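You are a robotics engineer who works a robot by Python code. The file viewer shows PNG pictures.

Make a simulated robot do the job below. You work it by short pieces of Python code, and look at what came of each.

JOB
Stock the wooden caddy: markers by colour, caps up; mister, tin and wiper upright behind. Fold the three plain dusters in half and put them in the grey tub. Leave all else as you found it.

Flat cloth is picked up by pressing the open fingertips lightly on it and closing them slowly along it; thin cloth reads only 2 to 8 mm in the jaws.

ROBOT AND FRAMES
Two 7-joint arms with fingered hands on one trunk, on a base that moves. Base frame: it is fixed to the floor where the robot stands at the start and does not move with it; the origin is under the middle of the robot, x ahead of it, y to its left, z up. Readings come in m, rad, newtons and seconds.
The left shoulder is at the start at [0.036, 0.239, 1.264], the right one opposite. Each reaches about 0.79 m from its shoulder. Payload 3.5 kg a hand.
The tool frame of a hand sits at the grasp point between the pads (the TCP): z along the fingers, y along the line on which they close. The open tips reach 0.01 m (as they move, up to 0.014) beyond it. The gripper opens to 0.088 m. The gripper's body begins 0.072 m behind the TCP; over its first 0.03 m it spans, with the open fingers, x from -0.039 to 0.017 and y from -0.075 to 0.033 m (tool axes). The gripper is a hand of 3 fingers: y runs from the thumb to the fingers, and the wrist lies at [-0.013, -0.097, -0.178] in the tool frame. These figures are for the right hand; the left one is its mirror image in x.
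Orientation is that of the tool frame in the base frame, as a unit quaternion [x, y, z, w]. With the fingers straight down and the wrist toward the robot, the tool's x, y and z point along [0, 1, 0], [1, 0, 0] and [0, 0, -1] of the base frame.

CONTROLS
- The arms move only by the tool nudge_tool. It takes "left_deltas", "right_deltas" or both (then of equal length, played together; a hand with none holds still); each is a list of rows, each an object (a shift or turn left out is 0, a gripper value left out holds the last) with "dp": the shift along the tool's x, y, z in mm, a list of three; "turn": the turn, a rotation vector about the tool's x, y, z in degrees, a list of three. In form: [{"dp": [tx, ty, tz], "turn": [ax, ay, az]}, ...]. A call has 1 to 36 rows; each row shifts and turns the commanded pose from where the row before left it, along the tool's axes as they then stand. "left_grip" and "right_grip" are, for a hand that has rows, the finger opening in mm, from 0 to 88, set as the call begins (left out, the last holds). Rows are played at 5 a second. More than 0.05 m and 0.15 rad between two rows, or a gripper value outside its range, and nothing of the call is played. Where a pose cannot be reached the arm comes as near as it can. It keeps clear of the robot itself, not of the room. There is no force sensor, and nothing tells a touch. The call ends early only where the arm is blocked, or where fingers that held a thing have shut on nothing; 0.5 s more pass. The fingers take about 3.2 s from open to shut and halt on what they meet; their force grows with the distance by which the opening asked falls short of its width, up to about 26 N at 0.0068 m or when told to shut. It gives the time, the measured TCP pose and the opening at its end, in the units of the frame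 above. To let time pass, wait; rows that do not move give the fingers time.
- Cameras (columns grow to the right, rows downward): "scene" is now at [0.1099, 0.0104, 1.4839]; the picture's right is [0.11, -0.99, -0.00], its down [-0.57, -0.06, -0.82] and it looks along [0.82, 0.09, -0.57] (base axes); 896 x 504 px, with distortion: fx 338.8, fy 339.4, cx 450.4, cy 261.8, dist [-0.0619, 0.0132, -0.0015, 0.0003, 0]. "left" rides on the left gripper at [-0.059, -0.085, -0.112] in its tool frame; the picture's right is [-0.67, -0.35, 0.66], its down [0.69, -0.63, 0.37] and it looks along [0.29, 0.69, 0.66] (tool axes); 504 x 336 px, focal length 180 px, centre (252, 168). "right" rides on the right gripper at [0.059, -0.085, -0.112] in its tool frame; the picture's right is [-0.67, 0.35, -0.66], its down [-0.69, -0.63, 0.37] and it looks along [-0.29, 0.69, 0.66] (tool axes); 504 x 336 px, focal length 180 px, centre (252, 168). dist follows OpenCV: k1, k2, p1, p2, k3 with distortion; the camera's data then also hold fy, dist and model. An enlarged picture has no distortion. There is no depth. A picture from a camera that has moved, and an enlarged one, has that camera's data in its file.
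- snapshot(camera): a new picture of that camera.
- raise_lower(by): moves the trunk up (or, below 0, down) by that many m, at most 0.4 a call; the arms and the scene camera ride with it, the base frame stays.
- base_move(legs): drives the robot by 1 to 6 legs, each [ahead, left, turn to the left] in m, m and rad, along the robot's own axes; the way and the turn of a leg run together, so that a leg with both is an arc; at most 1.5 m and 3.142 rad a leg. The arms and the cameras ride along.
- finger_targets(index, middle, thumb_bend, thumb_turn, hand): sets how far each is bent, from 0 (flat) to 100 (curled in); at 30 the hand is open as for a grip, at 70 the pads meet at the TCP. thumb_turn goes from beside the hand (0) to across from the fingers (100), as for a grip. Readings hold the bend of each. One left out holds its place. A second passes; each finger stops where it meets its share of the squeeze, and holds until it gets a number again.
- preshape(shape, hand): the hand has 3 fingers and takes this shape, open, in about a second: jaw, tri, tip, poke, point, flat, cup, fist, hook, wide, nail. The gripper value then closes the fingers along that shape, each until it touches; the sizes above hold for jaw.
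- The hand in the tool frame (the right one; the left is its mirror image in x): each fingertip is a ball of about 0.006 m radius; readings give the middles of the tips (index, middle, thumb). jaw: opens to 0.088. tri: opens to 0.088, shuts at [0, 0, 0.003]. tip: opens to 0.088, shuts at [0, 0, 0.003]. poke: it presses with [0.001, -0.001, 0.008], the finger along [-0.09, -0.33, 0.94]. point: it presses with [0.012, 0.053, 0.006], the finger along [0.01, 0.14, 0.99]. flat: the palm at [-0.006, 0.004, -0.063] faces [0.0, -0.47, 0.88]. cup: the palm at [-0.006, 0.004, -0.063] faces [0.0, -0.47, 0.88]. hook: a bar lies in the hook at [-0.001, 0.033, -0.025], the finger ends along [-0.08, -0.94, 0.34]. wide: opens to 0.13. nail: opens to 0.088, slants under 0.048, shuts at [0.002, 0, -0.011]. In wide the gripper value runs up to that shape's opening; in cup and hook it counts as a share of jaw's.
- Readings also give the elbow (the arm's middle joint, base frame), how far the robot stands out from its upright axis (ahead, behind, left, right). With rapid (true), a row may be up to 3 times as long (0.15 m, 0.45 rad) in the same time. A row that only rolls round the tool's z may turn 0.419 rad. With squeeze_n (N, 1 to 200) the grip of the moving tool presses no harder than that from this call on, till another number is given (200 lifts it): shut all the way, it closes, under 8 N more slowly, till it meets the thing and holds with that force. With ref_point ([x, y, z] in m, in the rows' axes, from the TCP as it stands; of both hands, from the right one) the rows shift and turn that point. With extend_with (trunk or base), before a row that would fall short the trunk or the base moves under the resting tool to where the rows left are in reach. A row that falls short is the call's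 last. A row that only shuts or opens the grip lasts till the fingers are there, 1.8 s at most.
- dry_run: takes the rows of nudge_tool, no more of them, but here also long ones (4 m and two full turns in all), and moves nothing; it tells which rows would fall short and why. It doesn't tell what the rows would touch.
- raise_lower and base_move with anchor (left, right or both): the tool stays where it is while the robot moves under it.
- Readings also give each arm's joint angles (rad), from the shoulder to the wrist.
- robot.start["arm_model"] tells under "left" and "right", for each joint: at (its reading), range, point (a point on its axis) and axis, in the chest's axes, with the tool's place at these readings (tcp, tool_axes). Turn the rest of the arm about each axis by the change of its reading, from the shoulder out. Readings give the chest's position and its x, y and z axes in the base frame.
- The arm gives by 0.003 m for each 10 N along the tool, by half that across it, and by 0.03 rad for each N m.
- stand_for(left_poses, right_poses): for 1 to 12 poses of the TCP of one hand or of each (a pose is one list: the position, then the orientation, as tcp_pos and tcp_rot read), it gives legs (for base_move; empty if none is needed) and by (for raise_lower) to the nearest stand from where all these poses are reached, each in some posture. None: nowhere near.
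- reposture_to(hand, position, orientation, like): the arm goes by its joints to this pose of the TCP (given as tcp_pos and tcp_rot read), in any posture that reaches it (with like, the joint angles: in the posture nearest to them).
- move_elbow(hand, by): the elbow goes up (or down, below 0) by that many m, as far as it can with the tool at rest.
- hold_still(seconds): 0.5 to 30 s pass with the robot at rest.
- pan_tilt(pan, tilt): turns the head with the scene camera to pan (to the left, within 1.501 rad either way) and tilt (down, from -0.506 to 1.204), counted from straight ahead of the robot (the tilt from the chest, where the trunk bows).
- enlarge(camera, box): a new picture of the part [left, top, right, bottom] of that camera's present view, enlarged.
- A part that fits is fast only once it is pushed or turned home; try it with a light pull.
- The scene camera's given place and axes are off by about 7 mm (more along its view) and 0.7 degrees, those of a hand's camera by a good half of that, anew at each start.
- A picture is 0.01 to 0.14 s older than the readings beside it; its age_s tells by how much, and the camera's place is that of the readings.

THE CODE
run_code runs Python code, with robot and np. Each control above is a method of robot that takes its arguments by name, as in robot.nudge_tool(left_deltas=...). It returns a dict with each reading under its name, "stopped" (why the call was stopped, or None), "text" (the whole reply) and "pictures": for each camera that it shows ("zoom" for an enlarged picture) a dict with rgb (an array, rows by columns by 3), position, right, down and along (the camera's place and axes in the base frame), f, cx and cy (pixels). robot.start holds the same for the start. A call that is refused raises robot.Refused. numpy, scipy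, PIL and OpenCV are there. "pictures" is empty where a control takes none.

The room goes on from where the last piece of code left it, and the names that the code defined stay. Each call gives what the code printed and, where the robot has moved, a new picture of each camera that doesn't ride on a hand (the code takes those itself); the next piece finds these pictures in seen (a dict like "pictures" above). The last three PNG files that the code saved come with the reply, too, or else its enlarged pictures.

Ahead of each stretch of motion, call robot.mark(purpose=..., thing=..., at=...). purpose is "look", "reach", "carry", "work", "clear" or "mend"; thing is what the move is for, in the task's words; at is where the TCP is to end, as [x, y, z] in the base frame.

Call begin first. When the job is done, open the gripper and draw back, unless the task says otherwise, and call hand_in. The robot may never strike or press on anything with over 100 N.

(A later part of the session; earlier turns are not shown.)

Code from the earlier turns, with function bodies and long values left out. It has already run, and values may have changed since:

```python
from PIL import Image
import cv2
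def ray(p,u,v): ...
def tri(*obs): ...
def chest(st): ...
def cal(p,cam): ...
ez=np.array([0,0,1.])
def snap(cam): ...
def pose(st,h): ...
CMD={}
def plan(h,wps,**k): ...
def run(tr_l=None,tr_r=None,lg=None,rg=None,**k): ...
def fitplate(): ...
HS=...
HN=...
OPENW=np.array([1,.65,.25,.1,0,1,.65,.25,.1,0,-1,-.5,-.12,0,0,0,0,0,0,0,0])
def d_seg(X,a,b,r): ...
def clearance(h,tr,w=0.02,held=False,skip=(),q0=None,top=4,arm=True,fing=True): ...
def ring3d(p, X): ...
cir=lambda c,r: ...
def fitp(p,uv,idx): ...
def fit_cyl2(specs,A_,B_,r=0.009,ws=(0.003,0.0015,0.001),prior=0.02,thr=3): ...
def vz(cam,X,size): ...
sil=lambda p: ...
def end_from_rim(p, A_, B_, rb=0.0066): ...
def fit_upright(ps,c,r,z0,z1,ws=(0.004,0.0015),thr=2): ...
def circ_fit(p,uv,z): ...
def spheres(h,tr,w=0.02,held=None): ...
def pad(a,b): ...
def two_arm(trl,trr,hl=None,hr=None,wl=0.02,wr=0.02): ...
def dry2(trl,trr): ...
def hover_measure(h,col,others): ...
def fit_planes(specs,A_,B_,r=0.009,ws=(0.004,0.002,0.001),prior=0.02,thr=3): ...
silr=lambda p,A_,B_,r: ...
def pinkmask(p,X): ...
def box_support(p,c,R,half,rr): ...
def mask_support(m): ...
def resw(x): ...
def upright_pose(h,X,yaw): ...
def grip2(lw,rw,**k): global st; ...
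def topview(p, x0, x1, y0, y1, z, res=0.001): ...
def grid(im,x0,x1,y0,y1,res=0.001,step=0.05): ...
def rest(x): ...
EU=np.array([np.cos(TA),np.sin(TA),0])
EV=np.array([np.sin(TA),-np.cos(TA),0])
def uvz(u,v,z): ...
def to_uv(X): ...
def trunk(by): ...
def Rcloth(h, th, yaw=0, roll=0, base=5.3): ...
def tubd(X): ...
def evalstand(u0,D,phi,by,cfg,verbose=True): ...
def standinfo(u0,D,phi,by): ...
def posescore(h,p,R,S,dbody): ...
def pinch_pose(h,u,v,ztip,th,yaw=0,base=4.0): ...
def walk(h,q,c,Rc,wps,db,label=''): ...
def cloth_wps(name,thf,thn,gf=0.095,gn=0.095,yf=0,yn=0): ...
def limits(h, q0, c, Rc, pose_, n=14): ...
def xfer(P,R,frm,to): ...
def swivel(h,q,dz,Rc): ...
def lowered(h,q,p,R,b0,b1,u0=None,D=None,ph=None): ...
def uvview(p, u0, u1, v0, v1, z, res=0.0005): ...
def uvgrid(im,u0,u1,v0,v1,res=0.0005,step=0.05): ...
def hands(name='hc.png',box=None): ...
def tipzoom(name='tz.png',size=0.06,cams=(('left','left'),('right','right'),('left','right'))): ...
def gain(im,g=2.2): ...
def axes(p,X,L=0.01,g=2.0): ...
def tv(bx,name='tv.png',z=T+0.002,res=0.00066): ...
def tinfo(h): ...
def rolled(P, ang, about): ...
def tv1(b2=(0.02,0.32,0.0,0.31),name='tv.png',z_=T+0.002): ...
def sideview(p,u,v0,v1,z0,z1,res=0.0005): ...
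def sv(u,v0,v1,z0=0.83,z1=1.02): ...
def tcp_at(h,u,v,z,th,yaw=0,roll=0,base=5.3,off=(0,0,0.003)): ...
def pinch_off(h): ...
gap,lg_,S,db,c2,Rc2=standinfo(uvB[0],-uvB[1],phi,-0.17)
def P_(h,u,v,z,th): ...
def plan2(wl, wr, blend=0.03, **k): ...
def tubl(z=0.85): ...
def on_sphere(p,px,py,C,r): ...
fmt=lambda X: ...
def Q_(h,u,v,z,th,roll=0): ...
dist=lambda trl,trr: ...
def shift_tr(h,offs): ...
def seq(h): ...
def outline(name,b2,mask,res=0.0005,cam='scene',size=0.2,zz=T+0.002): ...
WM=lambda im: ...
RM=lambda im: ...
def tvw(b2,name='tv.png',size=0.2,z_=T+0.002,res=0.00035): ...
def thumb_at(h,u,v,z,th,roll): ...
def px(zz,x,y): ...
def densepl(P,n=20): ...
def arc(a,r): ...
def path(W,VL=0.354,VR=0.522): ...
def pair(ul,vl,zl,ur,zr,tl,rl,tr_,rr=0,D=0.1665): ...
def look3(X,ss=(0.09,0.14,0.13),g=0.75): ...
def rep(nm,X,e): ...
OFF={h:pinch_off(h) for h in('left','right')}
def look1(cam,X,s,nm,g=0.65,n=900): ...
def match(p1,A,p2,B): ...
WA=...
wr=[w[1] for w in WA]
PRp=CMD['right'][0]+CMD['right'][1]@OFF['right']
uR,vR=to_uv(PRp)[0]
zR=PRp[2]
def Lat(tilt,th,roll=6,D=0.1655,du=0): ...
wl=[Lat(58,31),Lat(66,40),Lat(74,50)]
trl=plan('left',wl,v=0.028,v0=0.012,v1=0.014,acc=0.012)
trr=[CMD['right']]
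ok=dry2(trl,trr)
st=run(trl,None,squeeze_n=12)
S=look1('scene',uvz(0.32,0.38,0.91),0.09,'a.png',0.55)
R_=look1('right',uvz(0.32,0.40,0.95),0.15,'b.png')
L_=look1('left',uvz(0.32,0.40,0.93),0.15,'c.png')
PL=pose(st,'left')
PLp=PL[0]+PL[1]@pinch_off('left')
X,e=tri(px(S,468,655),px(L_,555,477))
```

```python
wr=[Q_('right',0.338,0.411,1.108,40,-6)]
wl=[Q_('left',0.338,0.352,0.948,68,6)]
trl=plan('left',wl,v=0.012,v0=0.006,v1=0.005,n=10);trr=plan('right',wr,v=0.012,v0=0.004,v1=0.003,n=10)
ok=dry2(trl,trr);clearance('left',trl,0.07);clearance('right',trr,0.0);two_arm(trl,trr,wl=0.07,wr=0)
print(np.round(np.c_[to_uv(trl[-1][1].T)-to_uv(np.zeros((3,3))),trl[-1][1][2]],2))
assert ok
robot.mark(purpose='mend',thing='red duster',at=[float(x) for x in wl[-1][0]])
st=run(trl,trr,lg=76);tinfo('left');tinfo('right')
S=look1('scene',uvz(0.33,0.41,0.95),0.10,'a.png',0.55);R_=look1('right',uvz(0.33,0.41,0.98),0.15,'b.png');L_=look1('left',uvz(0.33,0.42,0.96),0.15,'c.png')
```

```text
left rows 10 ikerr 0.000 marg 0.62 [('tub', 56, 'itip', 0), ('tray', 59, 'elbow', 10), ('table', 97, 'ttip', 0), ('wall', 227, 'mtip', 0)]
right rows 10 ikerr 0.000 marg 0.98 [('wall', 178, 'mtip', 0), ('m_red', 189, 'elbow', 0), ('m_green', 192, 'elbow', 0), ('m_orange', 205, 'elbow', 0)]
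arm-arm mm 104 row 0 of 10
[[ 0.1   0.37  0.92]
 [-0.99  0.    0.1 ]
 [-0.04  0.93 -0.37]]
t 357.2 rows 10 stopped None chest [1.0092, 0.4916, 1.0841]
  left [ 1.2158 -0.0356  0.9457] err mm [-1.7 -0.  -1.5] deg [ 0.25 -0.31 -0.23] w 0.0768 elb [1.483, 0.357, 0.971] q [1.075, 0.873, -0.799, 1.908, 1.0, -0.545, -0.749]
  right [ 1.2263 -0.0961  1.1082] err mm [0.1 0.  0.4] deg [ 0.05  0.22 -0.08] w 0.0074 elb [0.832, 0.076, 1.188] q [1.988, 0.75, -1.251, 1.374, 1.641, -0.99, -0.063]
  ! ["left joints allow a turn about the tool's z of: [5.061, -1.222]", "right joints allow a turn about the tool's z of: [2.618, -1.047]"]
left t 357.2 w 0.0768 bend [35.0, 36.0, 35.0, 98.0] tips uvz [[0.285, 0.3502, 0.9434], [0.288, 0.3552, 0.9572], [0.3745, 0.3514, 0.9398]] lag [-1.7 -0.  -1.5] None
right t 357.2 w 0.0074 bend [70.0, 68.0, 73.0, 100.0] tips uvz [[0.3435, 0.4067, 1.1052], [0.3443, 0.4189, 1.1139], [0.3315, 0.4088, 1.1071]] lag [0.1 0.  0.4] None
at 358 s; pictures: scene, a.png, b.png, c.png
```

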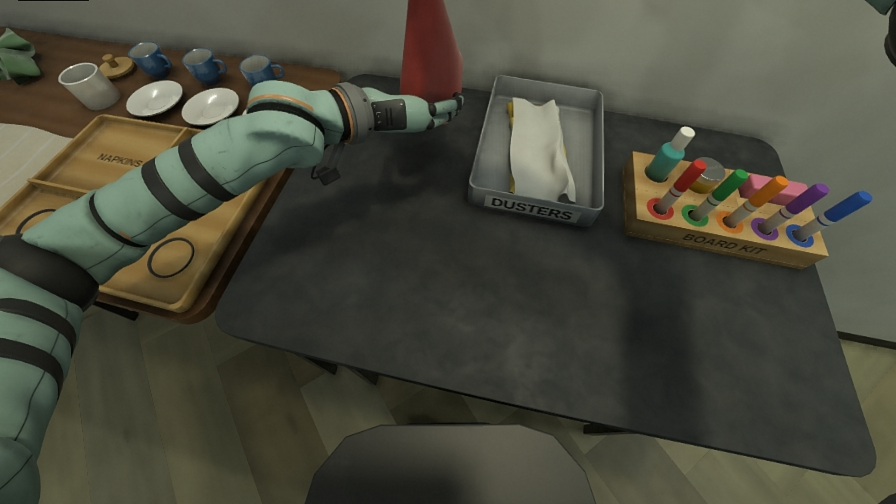

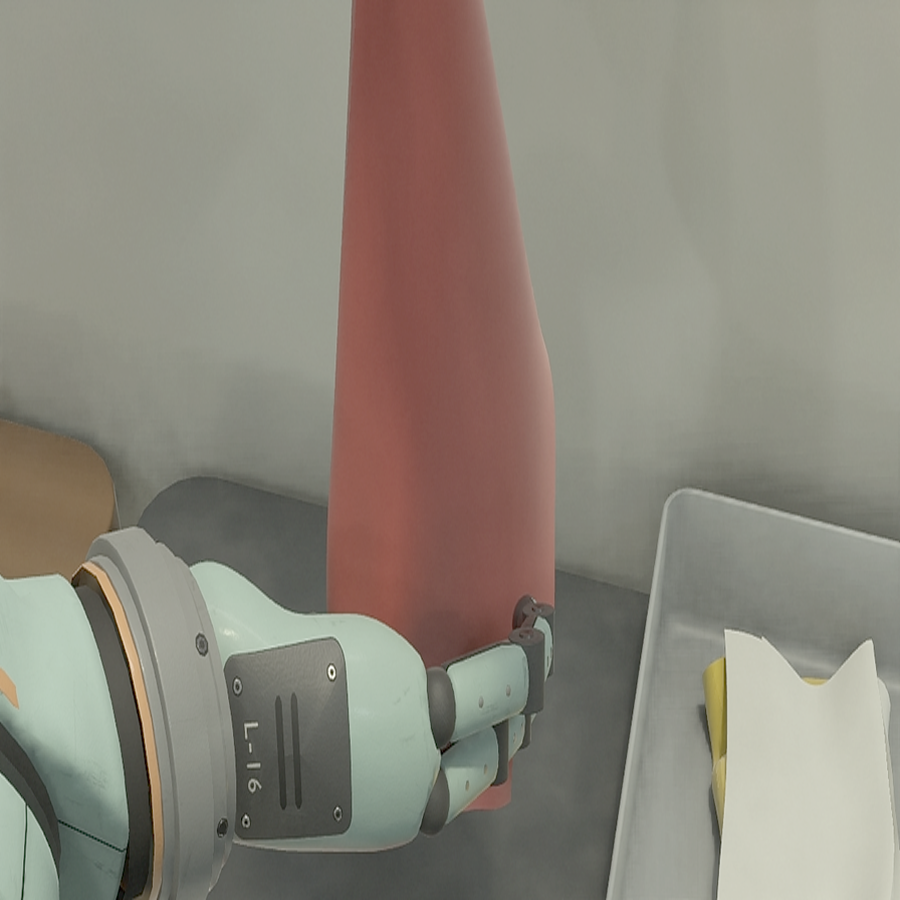

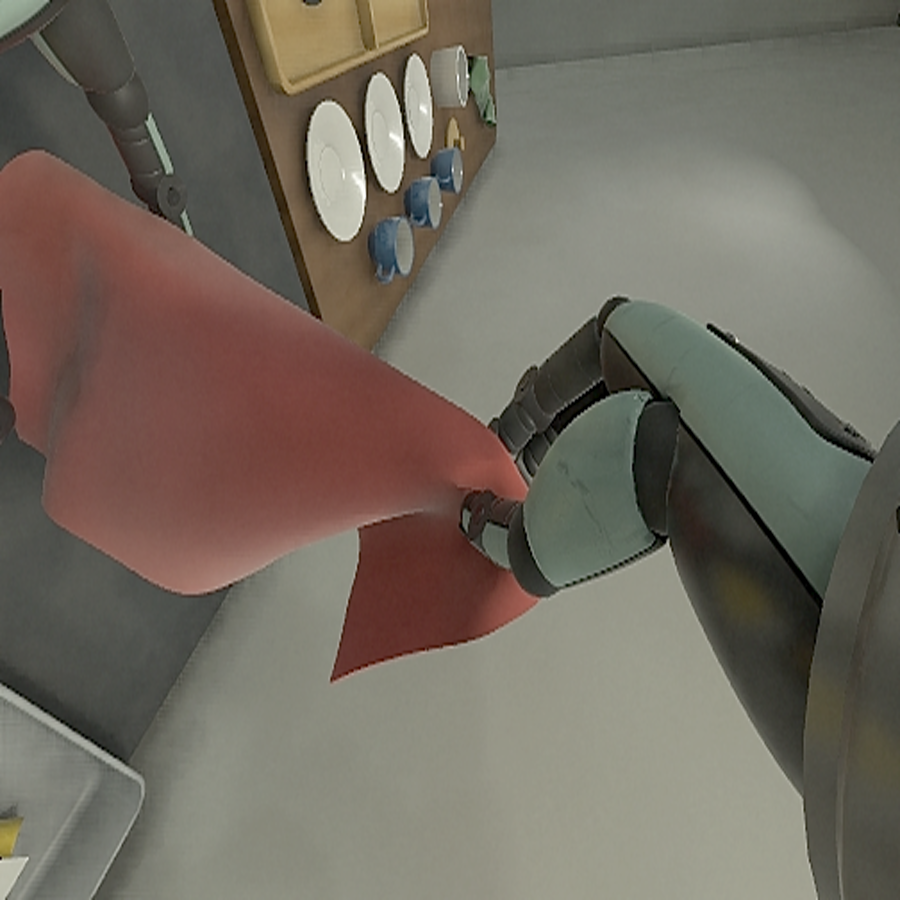

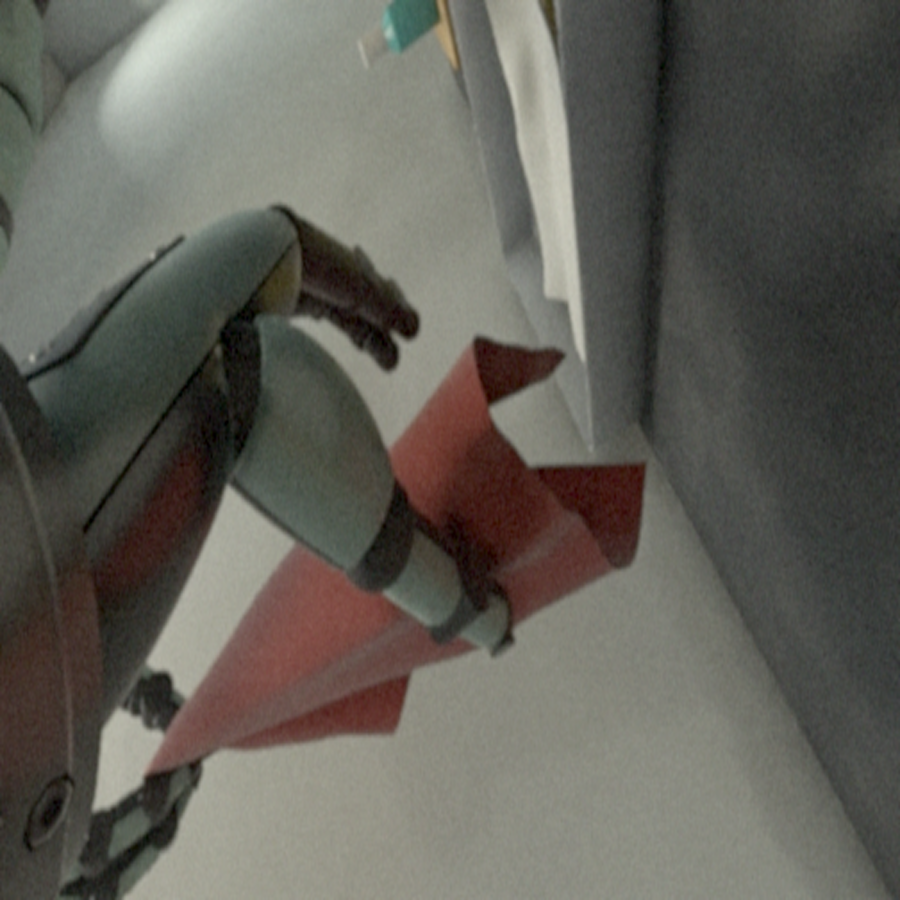

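```python
S=look1('scene',uvz(0.32,0.38,0.91),0.06,'a.png',0.5);R_=look1('right',uvz(0.32,0.38,0.92),0.09,'b.png',0.55);L_=look1('left',uvz(0.33,0.40,0.91),0.075,'c.png',0.5)
print(fmt(R_['position']),fmt(L_['position']))
```

```text
[0.246 0.296 1.143] [0.416 0.223 0.923]
at 360 s; pictures: a.png, b.png, c.png
```

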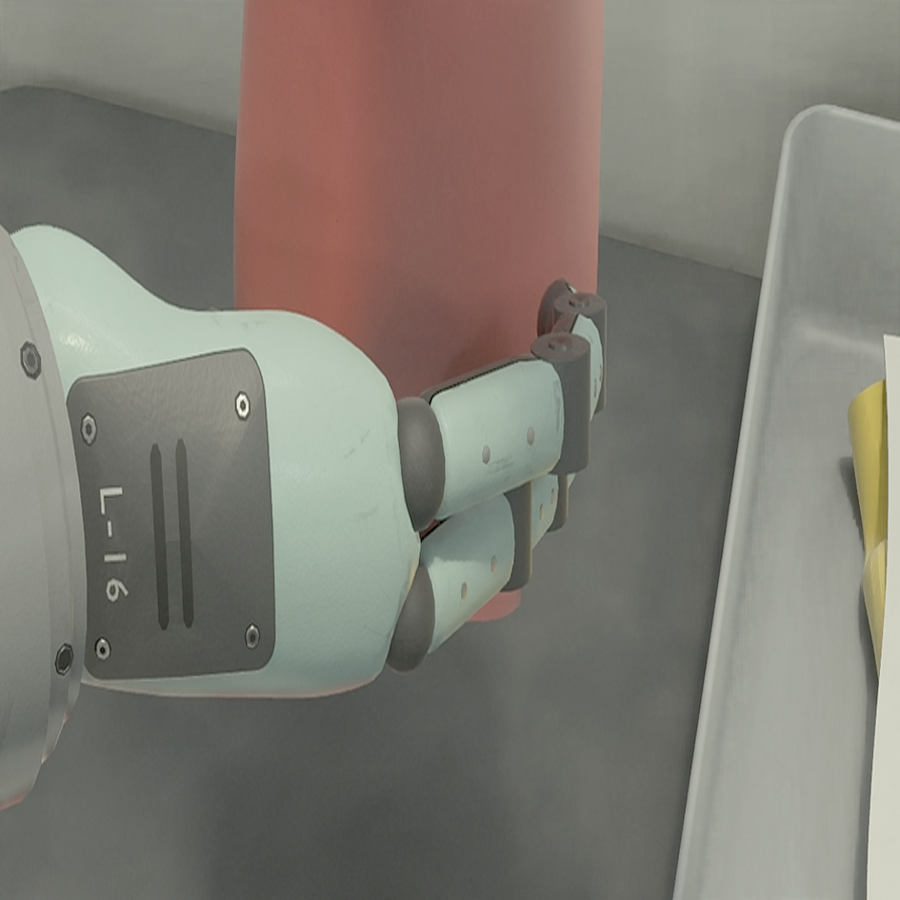

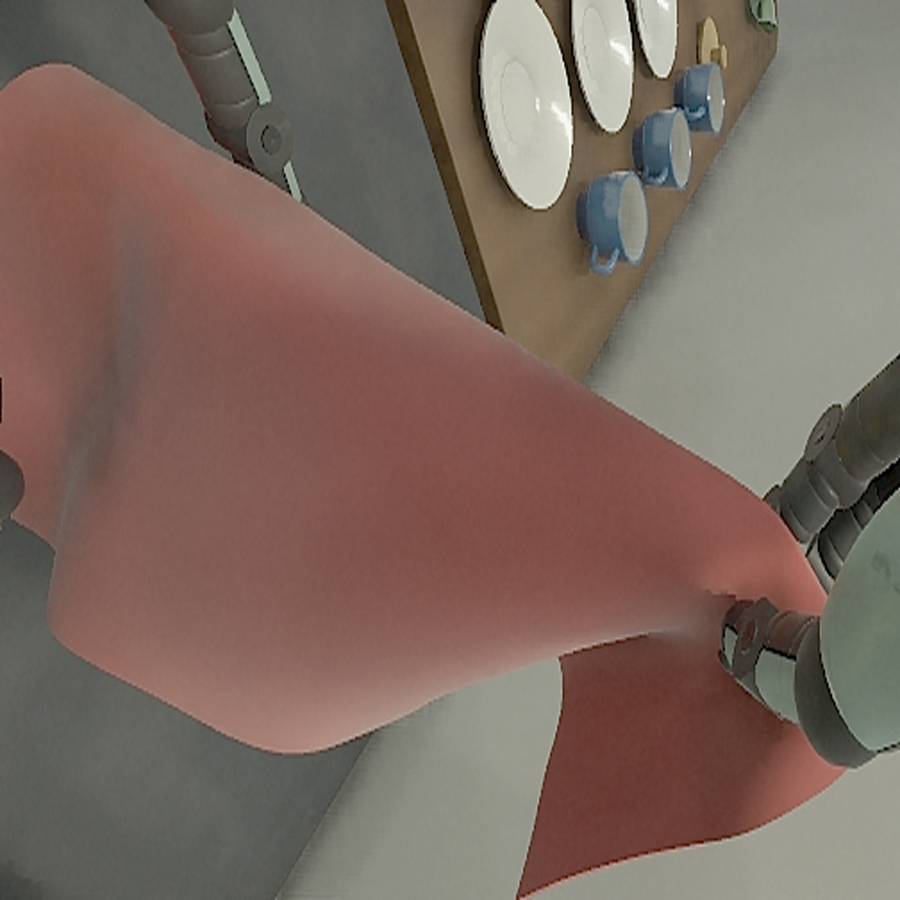

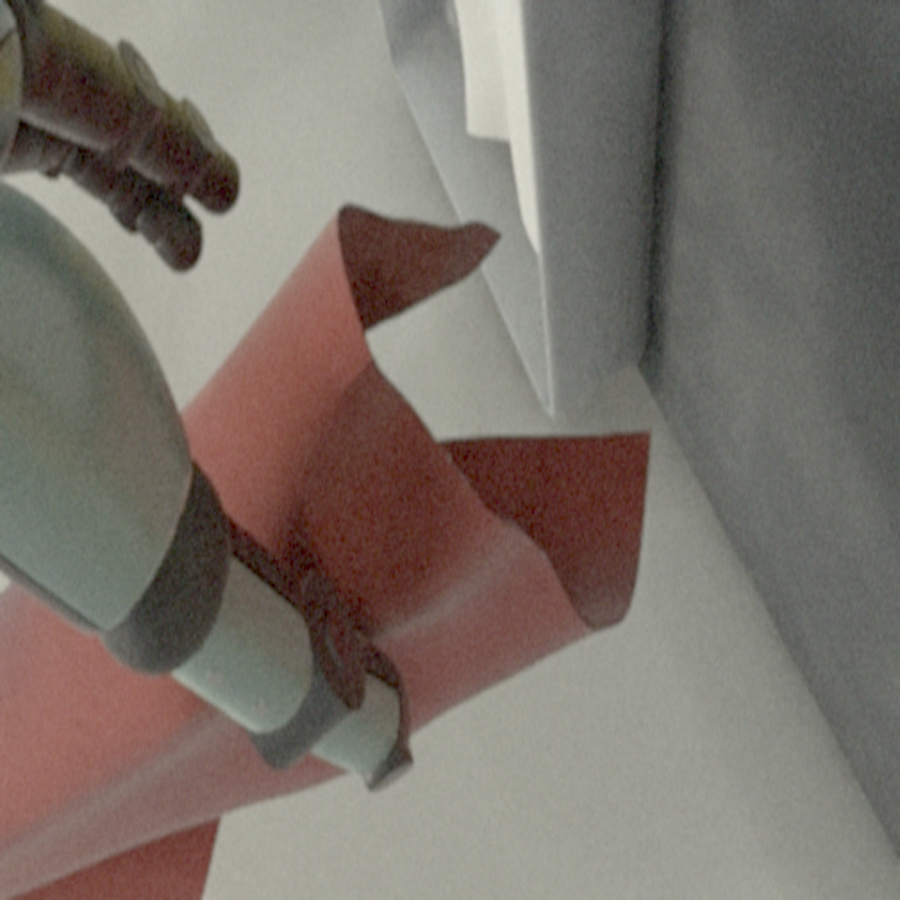

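```python
PR=pose(st,'right');PRp=PR[0]+PR[1]@pinch_off('right')
X,e=tri(px(S,505,615),px(R_,20,75),px(L_,345,207));print('front lobe',fmt(X),e.round(4))
X,e=tri(px(S,505,615),px(L_,345,207));print('front lobe',fmt(X),e.round(4),np.linalg.norm(X-PRp))
print('L edge vs R outline');match(L_,[(500,235),(480,224),(400,222),(345,207),(352,280),(372,360),(436,440),(500,515)],R_,[(300,205),(200,145),(100,85),(60,63),(25,70),(0,90)])
print('L edge vs R outline 2');match(L_,[(500,235),(480,224),(400,222),(345,207)],R_,[(0,515),(55,550),(48,620),(70,650),(250,745),(300,753)])
E=[(500,235),(480,224),(440,225),(400,222),(345,207),(352,280),(372,360),(436,440),(500,515),(545,555),(590,632),(628,615),(640,530),(650,433)]
for a in E:
    o,d=ray(*px(L_,*a));print(a,[fmt(o+d*t) for t in(0.15,0.19,0.23)],[round(float(np.linalg.norm(o+d*t-PRp)),3) for t in(0.15,0.19,0.23)])
Rf=cal(snap('right'),'right');Image.fromarray(cv2.resize(np.clip(255*(np.asarray(Rf['rgb'])/255.)**0.6,0,255).astype(np.uint8),(1008,672),interpolation=cv2.INTER_CUBIC)).save('b.png')
```

```text
front lobe [0.319 0.325 0.926] [0.0247 0.0219 0.0106]
front lobe [0.302 0.352 0.914] [0.0048 0.0048] 0.2063883961038182
L edge vs R outline
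   (500, 235) [22. 72.] [0.352 0.317 0.9  ] [0. 0.]
   (480, 224) [14. 79.] [0.349 0.318 0.902] [0. 0.]
   (400, 222) [ 6. 85.] [0.343 0.317 0.912] [0. 0.]
   (345, 207) [ 0. 90.] [0.338 0.316 0.919] [0.7 0.7]
   (352, 280) [42. 66.] [0.347 0.316 0.921] [0. 0.]
   (372, 360) [92. 81.] [0.354 0.32  0.922] [0. 0.]
   (436, 440) [135. 106.] [0.363 0.327 0.917] [0. 0.]
   (500, 515) [170. 127.] [0.371 0.333 0.912] [0.2 0.2]
L edge vs R outline 2
   (500, 235) [ 16. 526.] [0.303 0.39  0.882] [0. 0.]
   (480, 224) [  3. 517.] [0.302 0.385 0.886] [0.1 0.1]
   (400, 222) [  0. 515.] [0.297 0.378 0.905] [0.6 0.6]
   (345, 207) [  0. 515.] [0.293 0.372 0.917] [2.4 2.4]
(500, 235) [array([0.333, 0.345, 0.893]), array([0.312, 0.377, 0.885]), array([0.29 , 0.41 , 0.877])] [0.225, 0.228, 0.237]
(480, 224) [array([0.331, 0.344, 0.895]), array([0.308, 0.376, 0.888]), array([0.286, 0.408, 0.881])] [0.223, 0.225, 0.234]
(440, 225) [array([0.328, 0.343, 0.902]), array([0.304, 0.375, 0.897]), array([0.281, 0.407, 0.891])] [0.217, 0.217, 0.225]
(400, 222) [array([0.324, 0.341, 0.909]), array([0.3  , 0.373, 0.905]), array([0.275, 0.404, 0.901])] [0.212, 0.21, 0.216]
(345, 207) [array([0.319, 0.338, 0.918]), array([0.293, 0.368, 0.916]), array([0.267, 0.399, 0.915])] [0.205, 0.202, 0.206]
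(352, 280) [array([0.326, 0.344, 0.921]), array([0.302, 0.376, 0.92 ]), array([0.278, 0.408, 0.919])] [0.2, 0.195, 0.198]
(372, 360) [array([0.335, 0.35 , 0.922]), array([0.314, 0.384, 0.921]), array([0.293, 0.418, 0.921])] [0.196, 0.19, 0.193]
(436, 440) [array([0.348, 0.357, 0.915]), array([0.33 , 0.392, 0.913]), array([0.312, 0.428, 0.911])] [0.201, 0.196, 0.2]
(500, 515) [array([0.36 , 0.362, 0.909]), array([0.345, 0.399, 0.905]), array([0.33 , 0.435, 0.901])] [0.207, 0.204, 0.209]
(545, 555) [array([0.366, 0.364, 0.904]), array([0.353, 0.401, 0.899]), array([0.34 , 0.438, 0.894])] [0.212, 0.21, 0.217]
(590, 632) [array([0.376, 0.366, 0.901]), array([0.366, 0.405, 0.896]), array([0.355, 0.443, 0.89 ])] [0.215, 0.215, 0.222]
(628, 615) [array([0.377, 0.365, 0.895]), array([0.367, 0.403, 0.888]), array([0.357, 0.441, 0.88 ])] [0.222, 0.223, 0.231]
(640, 530) [array([0.371, 0.362, 0.889]), array([0.359, 0.399, 0.879]), array([0.347, 0.436, 0.87 ])] [0.227, 0.23, 0.24]
(650, 433) [array([0.363, 0.357, 0.882]), array([0.349, 0.393, 0.871]), array([0.335, 0.429, 0.86 ])] [0.234, 0.238, 0.249]
at 360 s; pictures: b.png
```

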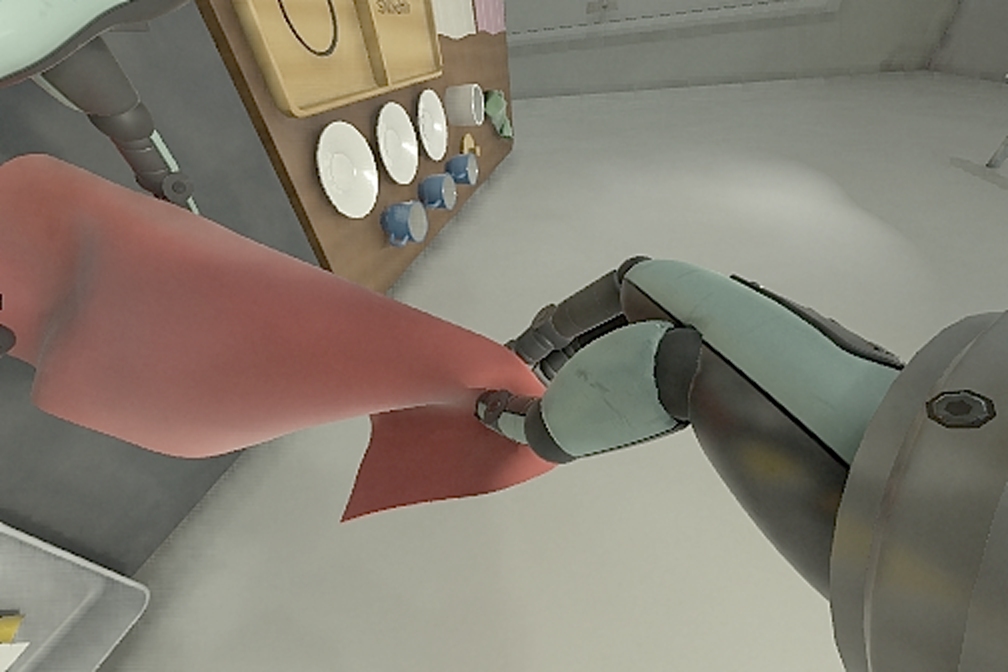

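```python
L1=L_;PR1=pose(st,'right')[0]
wr=[(CMD['right'][0]+ez*0.065,CMD['right'][1])]
trr=plan('right',wr,v=0.014,v0=0.004,v1=0.003,acc=0.004);print(len(trr));assert dry2([CMD['left']],trr)
robot.mark(purpose='look',thing='red duster',at=[float(x) for x in wr[-1][0]])
st=run(None,trr);tinfo('right');PR2=pose(st,'right')[0];print(PR2-PR1)
import time;time.sleep(2.0)
S=look1('scene',uvz(0.33,0.36,0.99),0.06,'a.png',0.5);R_=look1('right',uvz(0.32,0.38,0.985),0.09,'b.png',0.55);L_=look1('left',uvz(0.335,0.37,0.97),0.075,'c.png',0.5)
```

```text
9
t 361.7 rows 8 stopped None chest [1.0093, 0.4917, 1.0841]
  right [ 1.2262 -0.0963  1.1736] err mm [ 0.  -0.2  0.8] deg [ 0.05  0.22 -0.08] w 0.0074 elb [0.846, 0.088, 1.215] q [2.086, 0.717, -1.19, 1.227, 1.801, -1.115, -0.152]
  ! ["right joints allow a turn about the tool's z of: [2.443, -0.698]"]
right t 361.7 w 0.0074 bend [70.0, 68.0, 73.0, 100.0] tips uvz [[0.3433, 0.4069, 1.1706], [0.3441, 0.4191, 1.1793], [0.3314, 0.409, 1.1725]] lag [ 0.  -0.2  0.8] None
[-0.0001 -0.0002  0.0654]
at 363 s; pictures: scene, a.png, b.png, c.png
```

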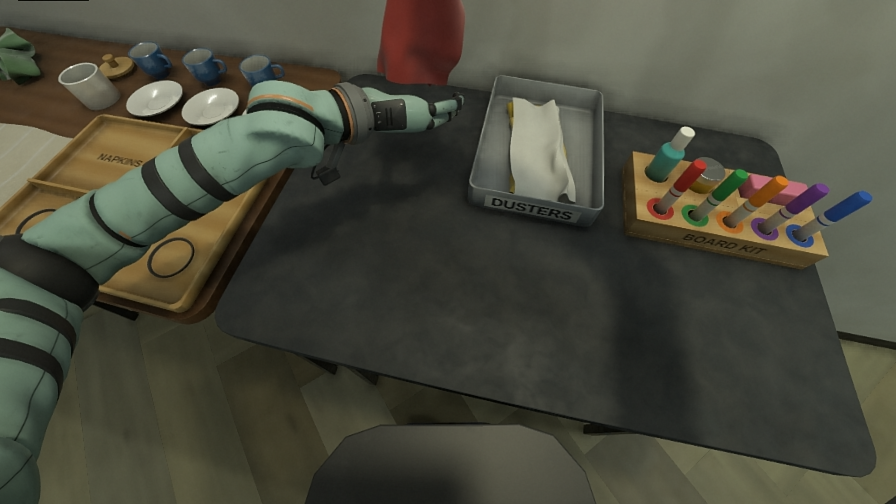

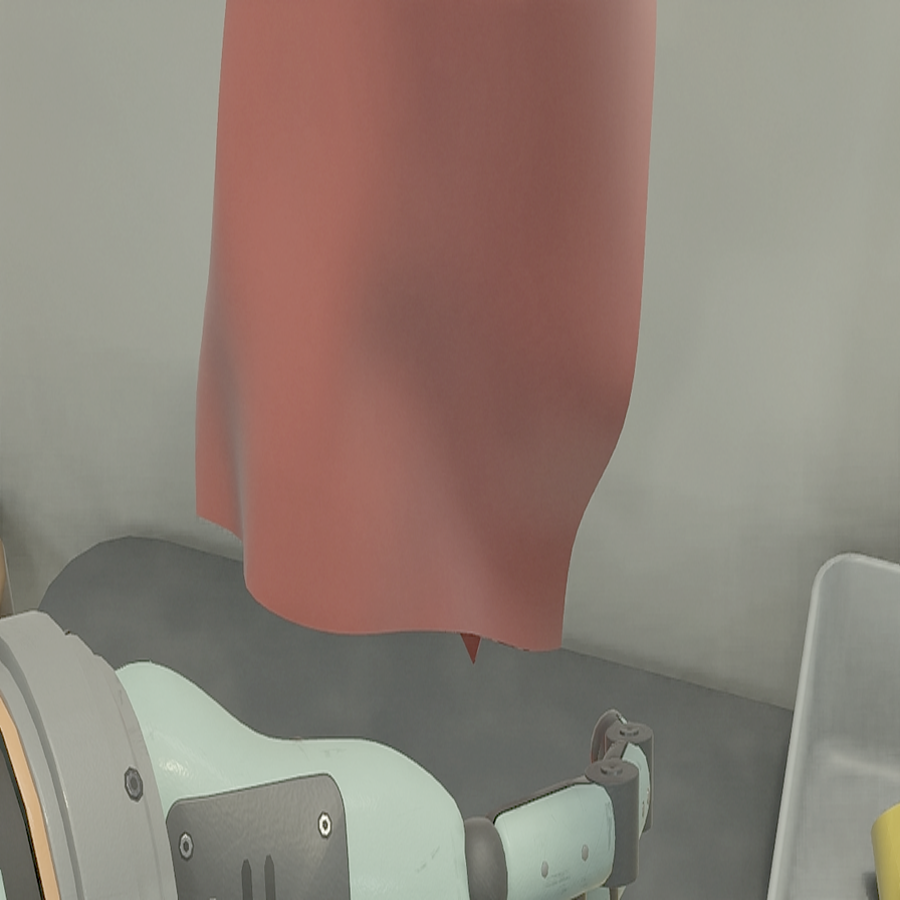

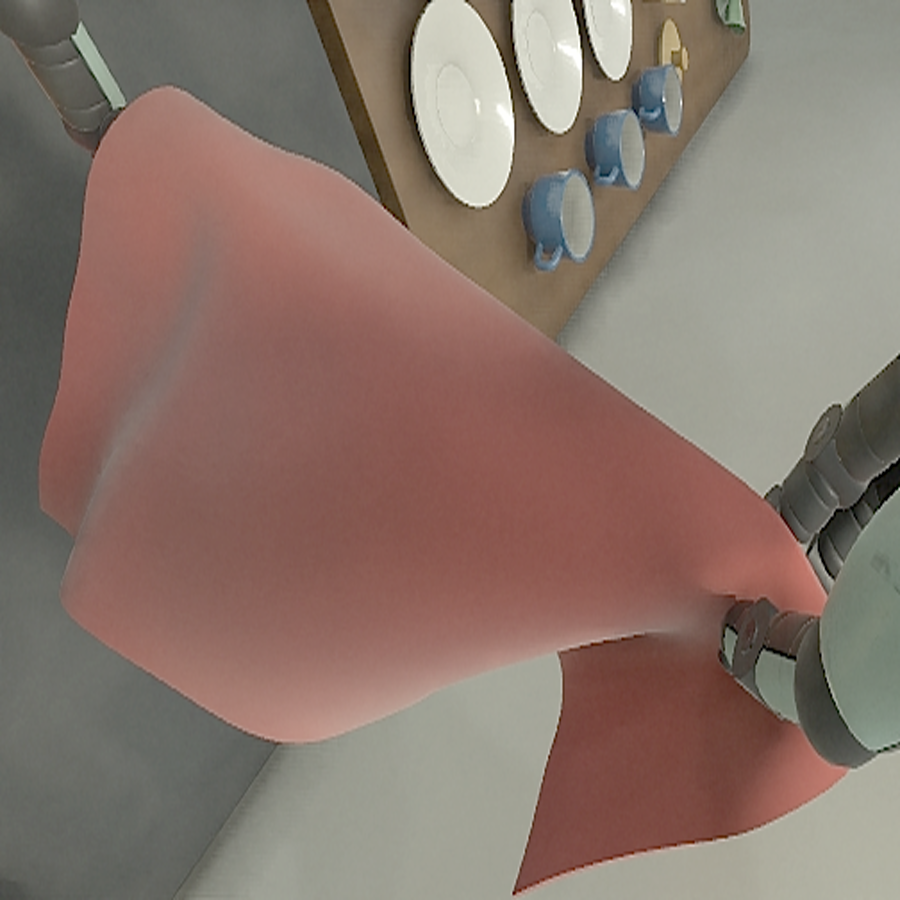

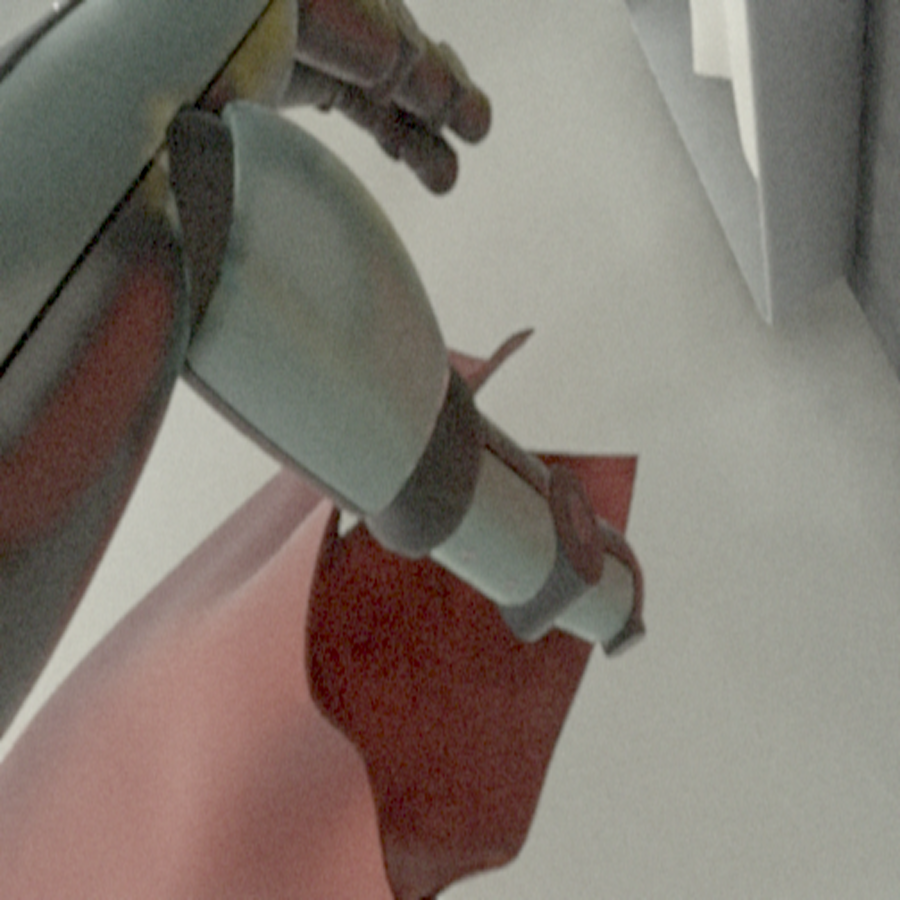

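```python
PR=pose(st,'right');PRp=PR[0]+PR[1]@pinch_off('right')
L2=look1('left',uvz(0.35,0.36,0.985),0.10,'c.png',0.5)
X,e=tri(px(S,474,663),px(L_,533,329));print('tab vs L(-u)',fmt(X),e.round(4),np.linalg.norm(X-PRp))
X,e=tri(px(S,474,663),px(L_,637,456));print('tab vs L(+u)',fmt(X),e.round(4),np.linalg.norm(X-PRp))
A=[(560,648),(520,648),(450,631),(400,632),(340,633),(280,617),(245,585)]
print('S-R');match(S,A,R_,[(78,535),(42,510),(40,470),(60,380),(78,250),(90,165),(125,105),(165,86),(200,100),(250,135)])
print('S-L');match(S,A+[(243,542),(197,515)],L_,[(480,365),(335,510),(308,640),(312,695),(360,750),(385,870),(400,900),(440,895),(520,855),(590,645)])
for a in((533,329),(637,456)):
    D=PR2-PR1
    for b in((500,235),(650,433)):
        o1,d1=ray(*px(L1,*b));o2,d2=ray(*px(L_,*a));o1=o1+D
        t=np.linalg.lstsq(np.c_[d1,-d2],o2-o1,rcond=None)[0];print(a,b,fmt(o2+d2*t[1]),np.linalg.norm(o1+d1*t[0]-o2-d2*t[1]).round(4),np.linalg.norm(o2+d2*t[1]-PRp).round(3))
```

```text
tab vs L(-u) [0.326 0.372 0.947] [0.0053 0.0053] 0.23020540382660443
tab vs L(+u) [0.339 0.405 0.929] [0.0005 0.0005] 0.24515130207596805
S-R
   (560, 648) [ 42. 508.] [0.31  0.391 0.945] [0. 0.]
   (520, 648) [ 48. 434.] [0.318 0.377 0.953] [0.2 0.2]
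   (450, 631) [ 69. 315.] [0.332 0.357 0.967] [0.2 0.2]
   (400, 632) [ 80. 233.] [0.341 0.344 0.974] [0.1 0.1]
   (340, 633) [100. 147.] [0.352 0.331 0.98 ] [0.1 0.1]
   (280, 617) [145.  96.] [0.366 0.326 0.983] [0.1 0.1]
   (245, 585) [190.  96.] [0.376 0.329 0.985] [0. 0.]
S-L
   (560, 648) [480. 365.] [0.311 0.38  0.958] [6.1 6.1]
   (520, 648) [480. 365.] [0.319 0.373 0.958] [2.8 2.8]
   (450, 631) [444. 401.] [0.332 0.358 0.966] [0.3 0.3]
   (400, 632) [408. 438.] [0.342 0.346 0.972] [0.2 0.2]
   (340, 633) [350. 496.] [0.353 0.332 0.979] [0.3 0.3]
   (280, 617) [316. 601.] [0.366 0.326 0.984] [0.2 0.2]
   (245, 585) [319. 703.] [0.375 0.328 0.985] [0. 0.]
   (243, 542) [361. 756.] [0.38  0.339 0.984] [0. 0.]
   (197, 515) [400. 900.] [0.394 0.345 0.982] [0.2 0.2]
(533, 329) (500, 235) [0.309 0.393 0.947] 0.0062 0.23
(533, 329) (650, 433) [0.345 0.335 0.939] 0.0277 0.247
(637, 456) (500, 235) [0.354 0.372 0.928] 0.042 0.249
(637, 456) (650, 433) [0.336 0.413 0.929] 0.0045 0.245
at 363 s; pictures: c.png
```

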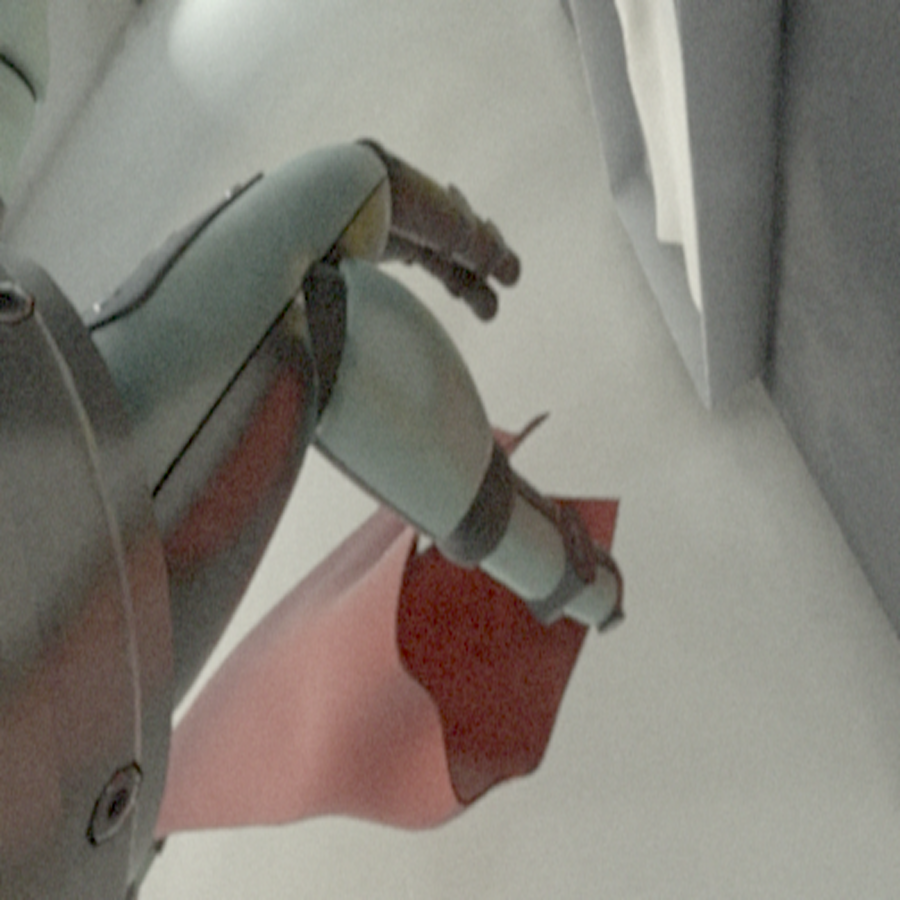

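```python
edge=np.array([uvz(*p) for p in[(0.310,0.392,0.946),(0.318,0.377,0.953),(0.332,0.357,0.967),(0.341,0.344,0.974),(0.352,0.331,0.98),(0.366,0.326,0.983),(0.376,0.329,0.985),(0.380,0.339,0.984),(0.394,0.345,0.982),(0.401,0.356,0.975),(0.392,0.377,0.96),(0.365,0.395,0.944),(0.338,0.408,0.929)]])
ed=densepl(edge,4);CL=np.vstack([ed+(PRp-ed)*t for t in np.linspace(0,0.9,19)])
def Lframe(yaw,th):
    ah=-EU*np.sin(np.radians(yaw))+EV*np.cos(np.radians(yaw));a=ah*np.sin(np.radians(th))-ez*np.cos(np.radians(th))
    y=-(EU*np.cos(np.radians(yaw))+EV*np.sin(np.radians(yaw)));return np.c_[np.cross(y,a),y,a]
Rg=Lframe(43,70);Pg=uvz(0.363,0.369,1.017)
print(np.round(np.c_[to_uv(Rg.T)-to_uv(np.zeros((3,3))),Rg[2]],2))
# section of the cloth model in the tool frame
Q=(CL-Pg)@Rg;m=np.abs(Q[:,0])<0.006;print(np.round(Q[m][:,1:][::3]*1000).astype(int).tolist())
wl=[(uvz(0.375,0.30,0.955),Lframe(20,69),0.03),(Pg-Rg[:,2]*0.065,Rg,0.025),(Pg-Rg[:,2]*0.03,Rg)]
trl=plan('left',wl,v=0.03,v0=0.012,v1=0.008,acc=0.01);ok=dry2(trl,[CMD['right']]);clearance('left',trl,0.088);two_arm(trl,[CMD['right']],wl=0.088,wr=0)
def cldist(tr,w):
    hs=HS.copy();hs[:,1]+=OPENW*(w-0.02)/2;hs[:,0]*=-1;out=[]
    for p,R in tr:
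        X=p+hs[:,:3]@R.T;d=np.linalg.norm(X[:,None]-CL[None],axis=2).min(1)-hs[:,3];out.append((HN[d.argmin()],round(d.min()*1000)))
    return out
print(cldist(trl+[(Pg,Rg)],0.088));walk('left',np.array(st['left_joint angles']),*chest(st),[w[:2] for w in wl]+[(Pg,Rg)],db)
```

```text
[[-0.23  0.25  0.94]
 [-0.73 -0.68 -0.  ]
 [-0.64  0.69 -0.34]]
[[17, 54], [20, 43], [22, 27], [24, 14], [25, 4], [25, -7], [21, -15], [16, -20], [10, -21], [4, -18], [-4, -20], [15, 53], [17, 43], [-12, -18], [-18, -12], [-23, 3], [-18, 22], [-15, 32], [-9, 49]]
left rows 12 ikerr 0.000 marg 0.05 [('tray', 59, 'elbow', 0), ('tub', 95, 'itip', 0), ('table', 104, 'cam', 0), ('wall', 212, 'ttip', 12)]
arm-arm mm 144 row 12 of 12
[('tMCP', 15), ('tMCP', 17), ('tMCP', 23), ('ttip', 29), ('ttip', 33), ('ttip', 34), ('ttip', 30), ('ttip', 33), ('itip', 40), ('itip', 43), ('itip', 36), ('itip', 28), ('itip', 24), ('iDIP', 13)]
 l 0.59/1.9/b166/tray89 | 0.02/1.3/b177/tray94 | 0.06/1.3/b175/tray101 | 0.13/1.2/b148/tray96
at 363 s; pictures: scene
```

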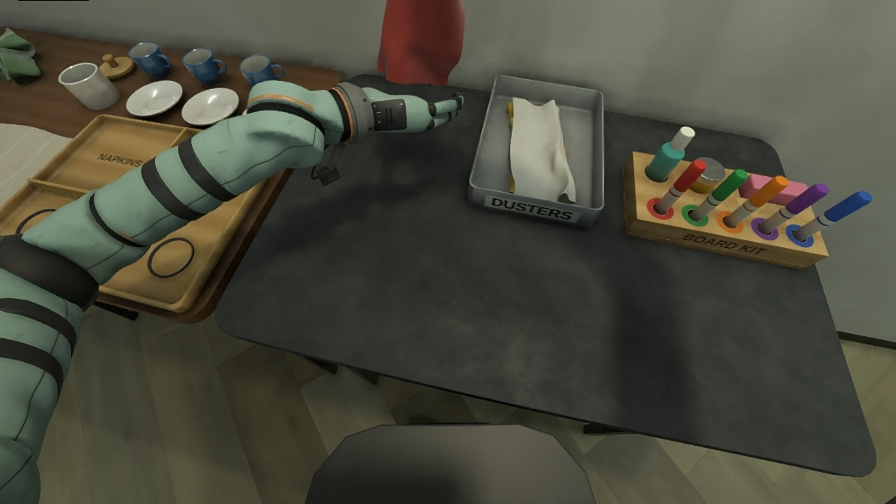

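```python
wl=[(uvz(0.372,0.302,0.957),Lframe(18,69),0.03),(Pg-Rg[:,2]*0.055,Rg,0.025),(Pg,Rg)]
trl=plan('left',wl,v=0.03,v0=0.012,v1=0.006,acc=0.009);assert dry2(trl,[CMD['right']]);print(cldist(trl,0.08))
robot.mark(purpose='reach',thing='red duster',at=[float(x) for x in Pg])
st=run(trl,None,lg=80);tinfo('left')
S=look1('scene',uvz(0.355,0.37,1.0),0.06,'a.png',0.5);R_=look1('right',uvz(0.35,0.37,1.0),0.09,'b.png',0.55);L_=look1('left',uvz(0.355,0.375,0.995),0.075,'c.png',0.5)
```

```text
[('tMCP', 15), ('tMCP', 17), ('tMCP', 22), ('ttip', 28), ('ttip', 31), ('ttip', 28), ('ttip', 23), ('ttip', 26), ('ttip', 32), ('itip', 33), ('itip', 22), ('itip', 15), ('iDIP', 13), ('iDIP', 10)]
t 366.3 rows 13 stopped None chest [1.009, 0.4918, 1.0854]
  left [ 1.2485 -0.0529  1.0156] err mm [-2.   0.3 -1.4] deg [ 0.35  0.03 -0.09] w 0.0803 elb [1.438, 0.292, 1.0] q [1.276, 0.665, -0.443, 1.168, 2.594, -1.607, -1.955]
  ! ["left joints allow a turn about the tool's z of: [6.283, -2.793]"]
left t 366.3 w 0.0803 bend [33.0, 34.0, 33.0, 98.0] tips uvz [[0.3258, 0.3379, 1.0099], [0.3241, 0.3418, 1.0228], [0.3944, 0.4021, 1.0142]] lag [-2.   0.3 -1.4] None
at 368 s; pictures: scene, a.png, b.png, c.png
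```

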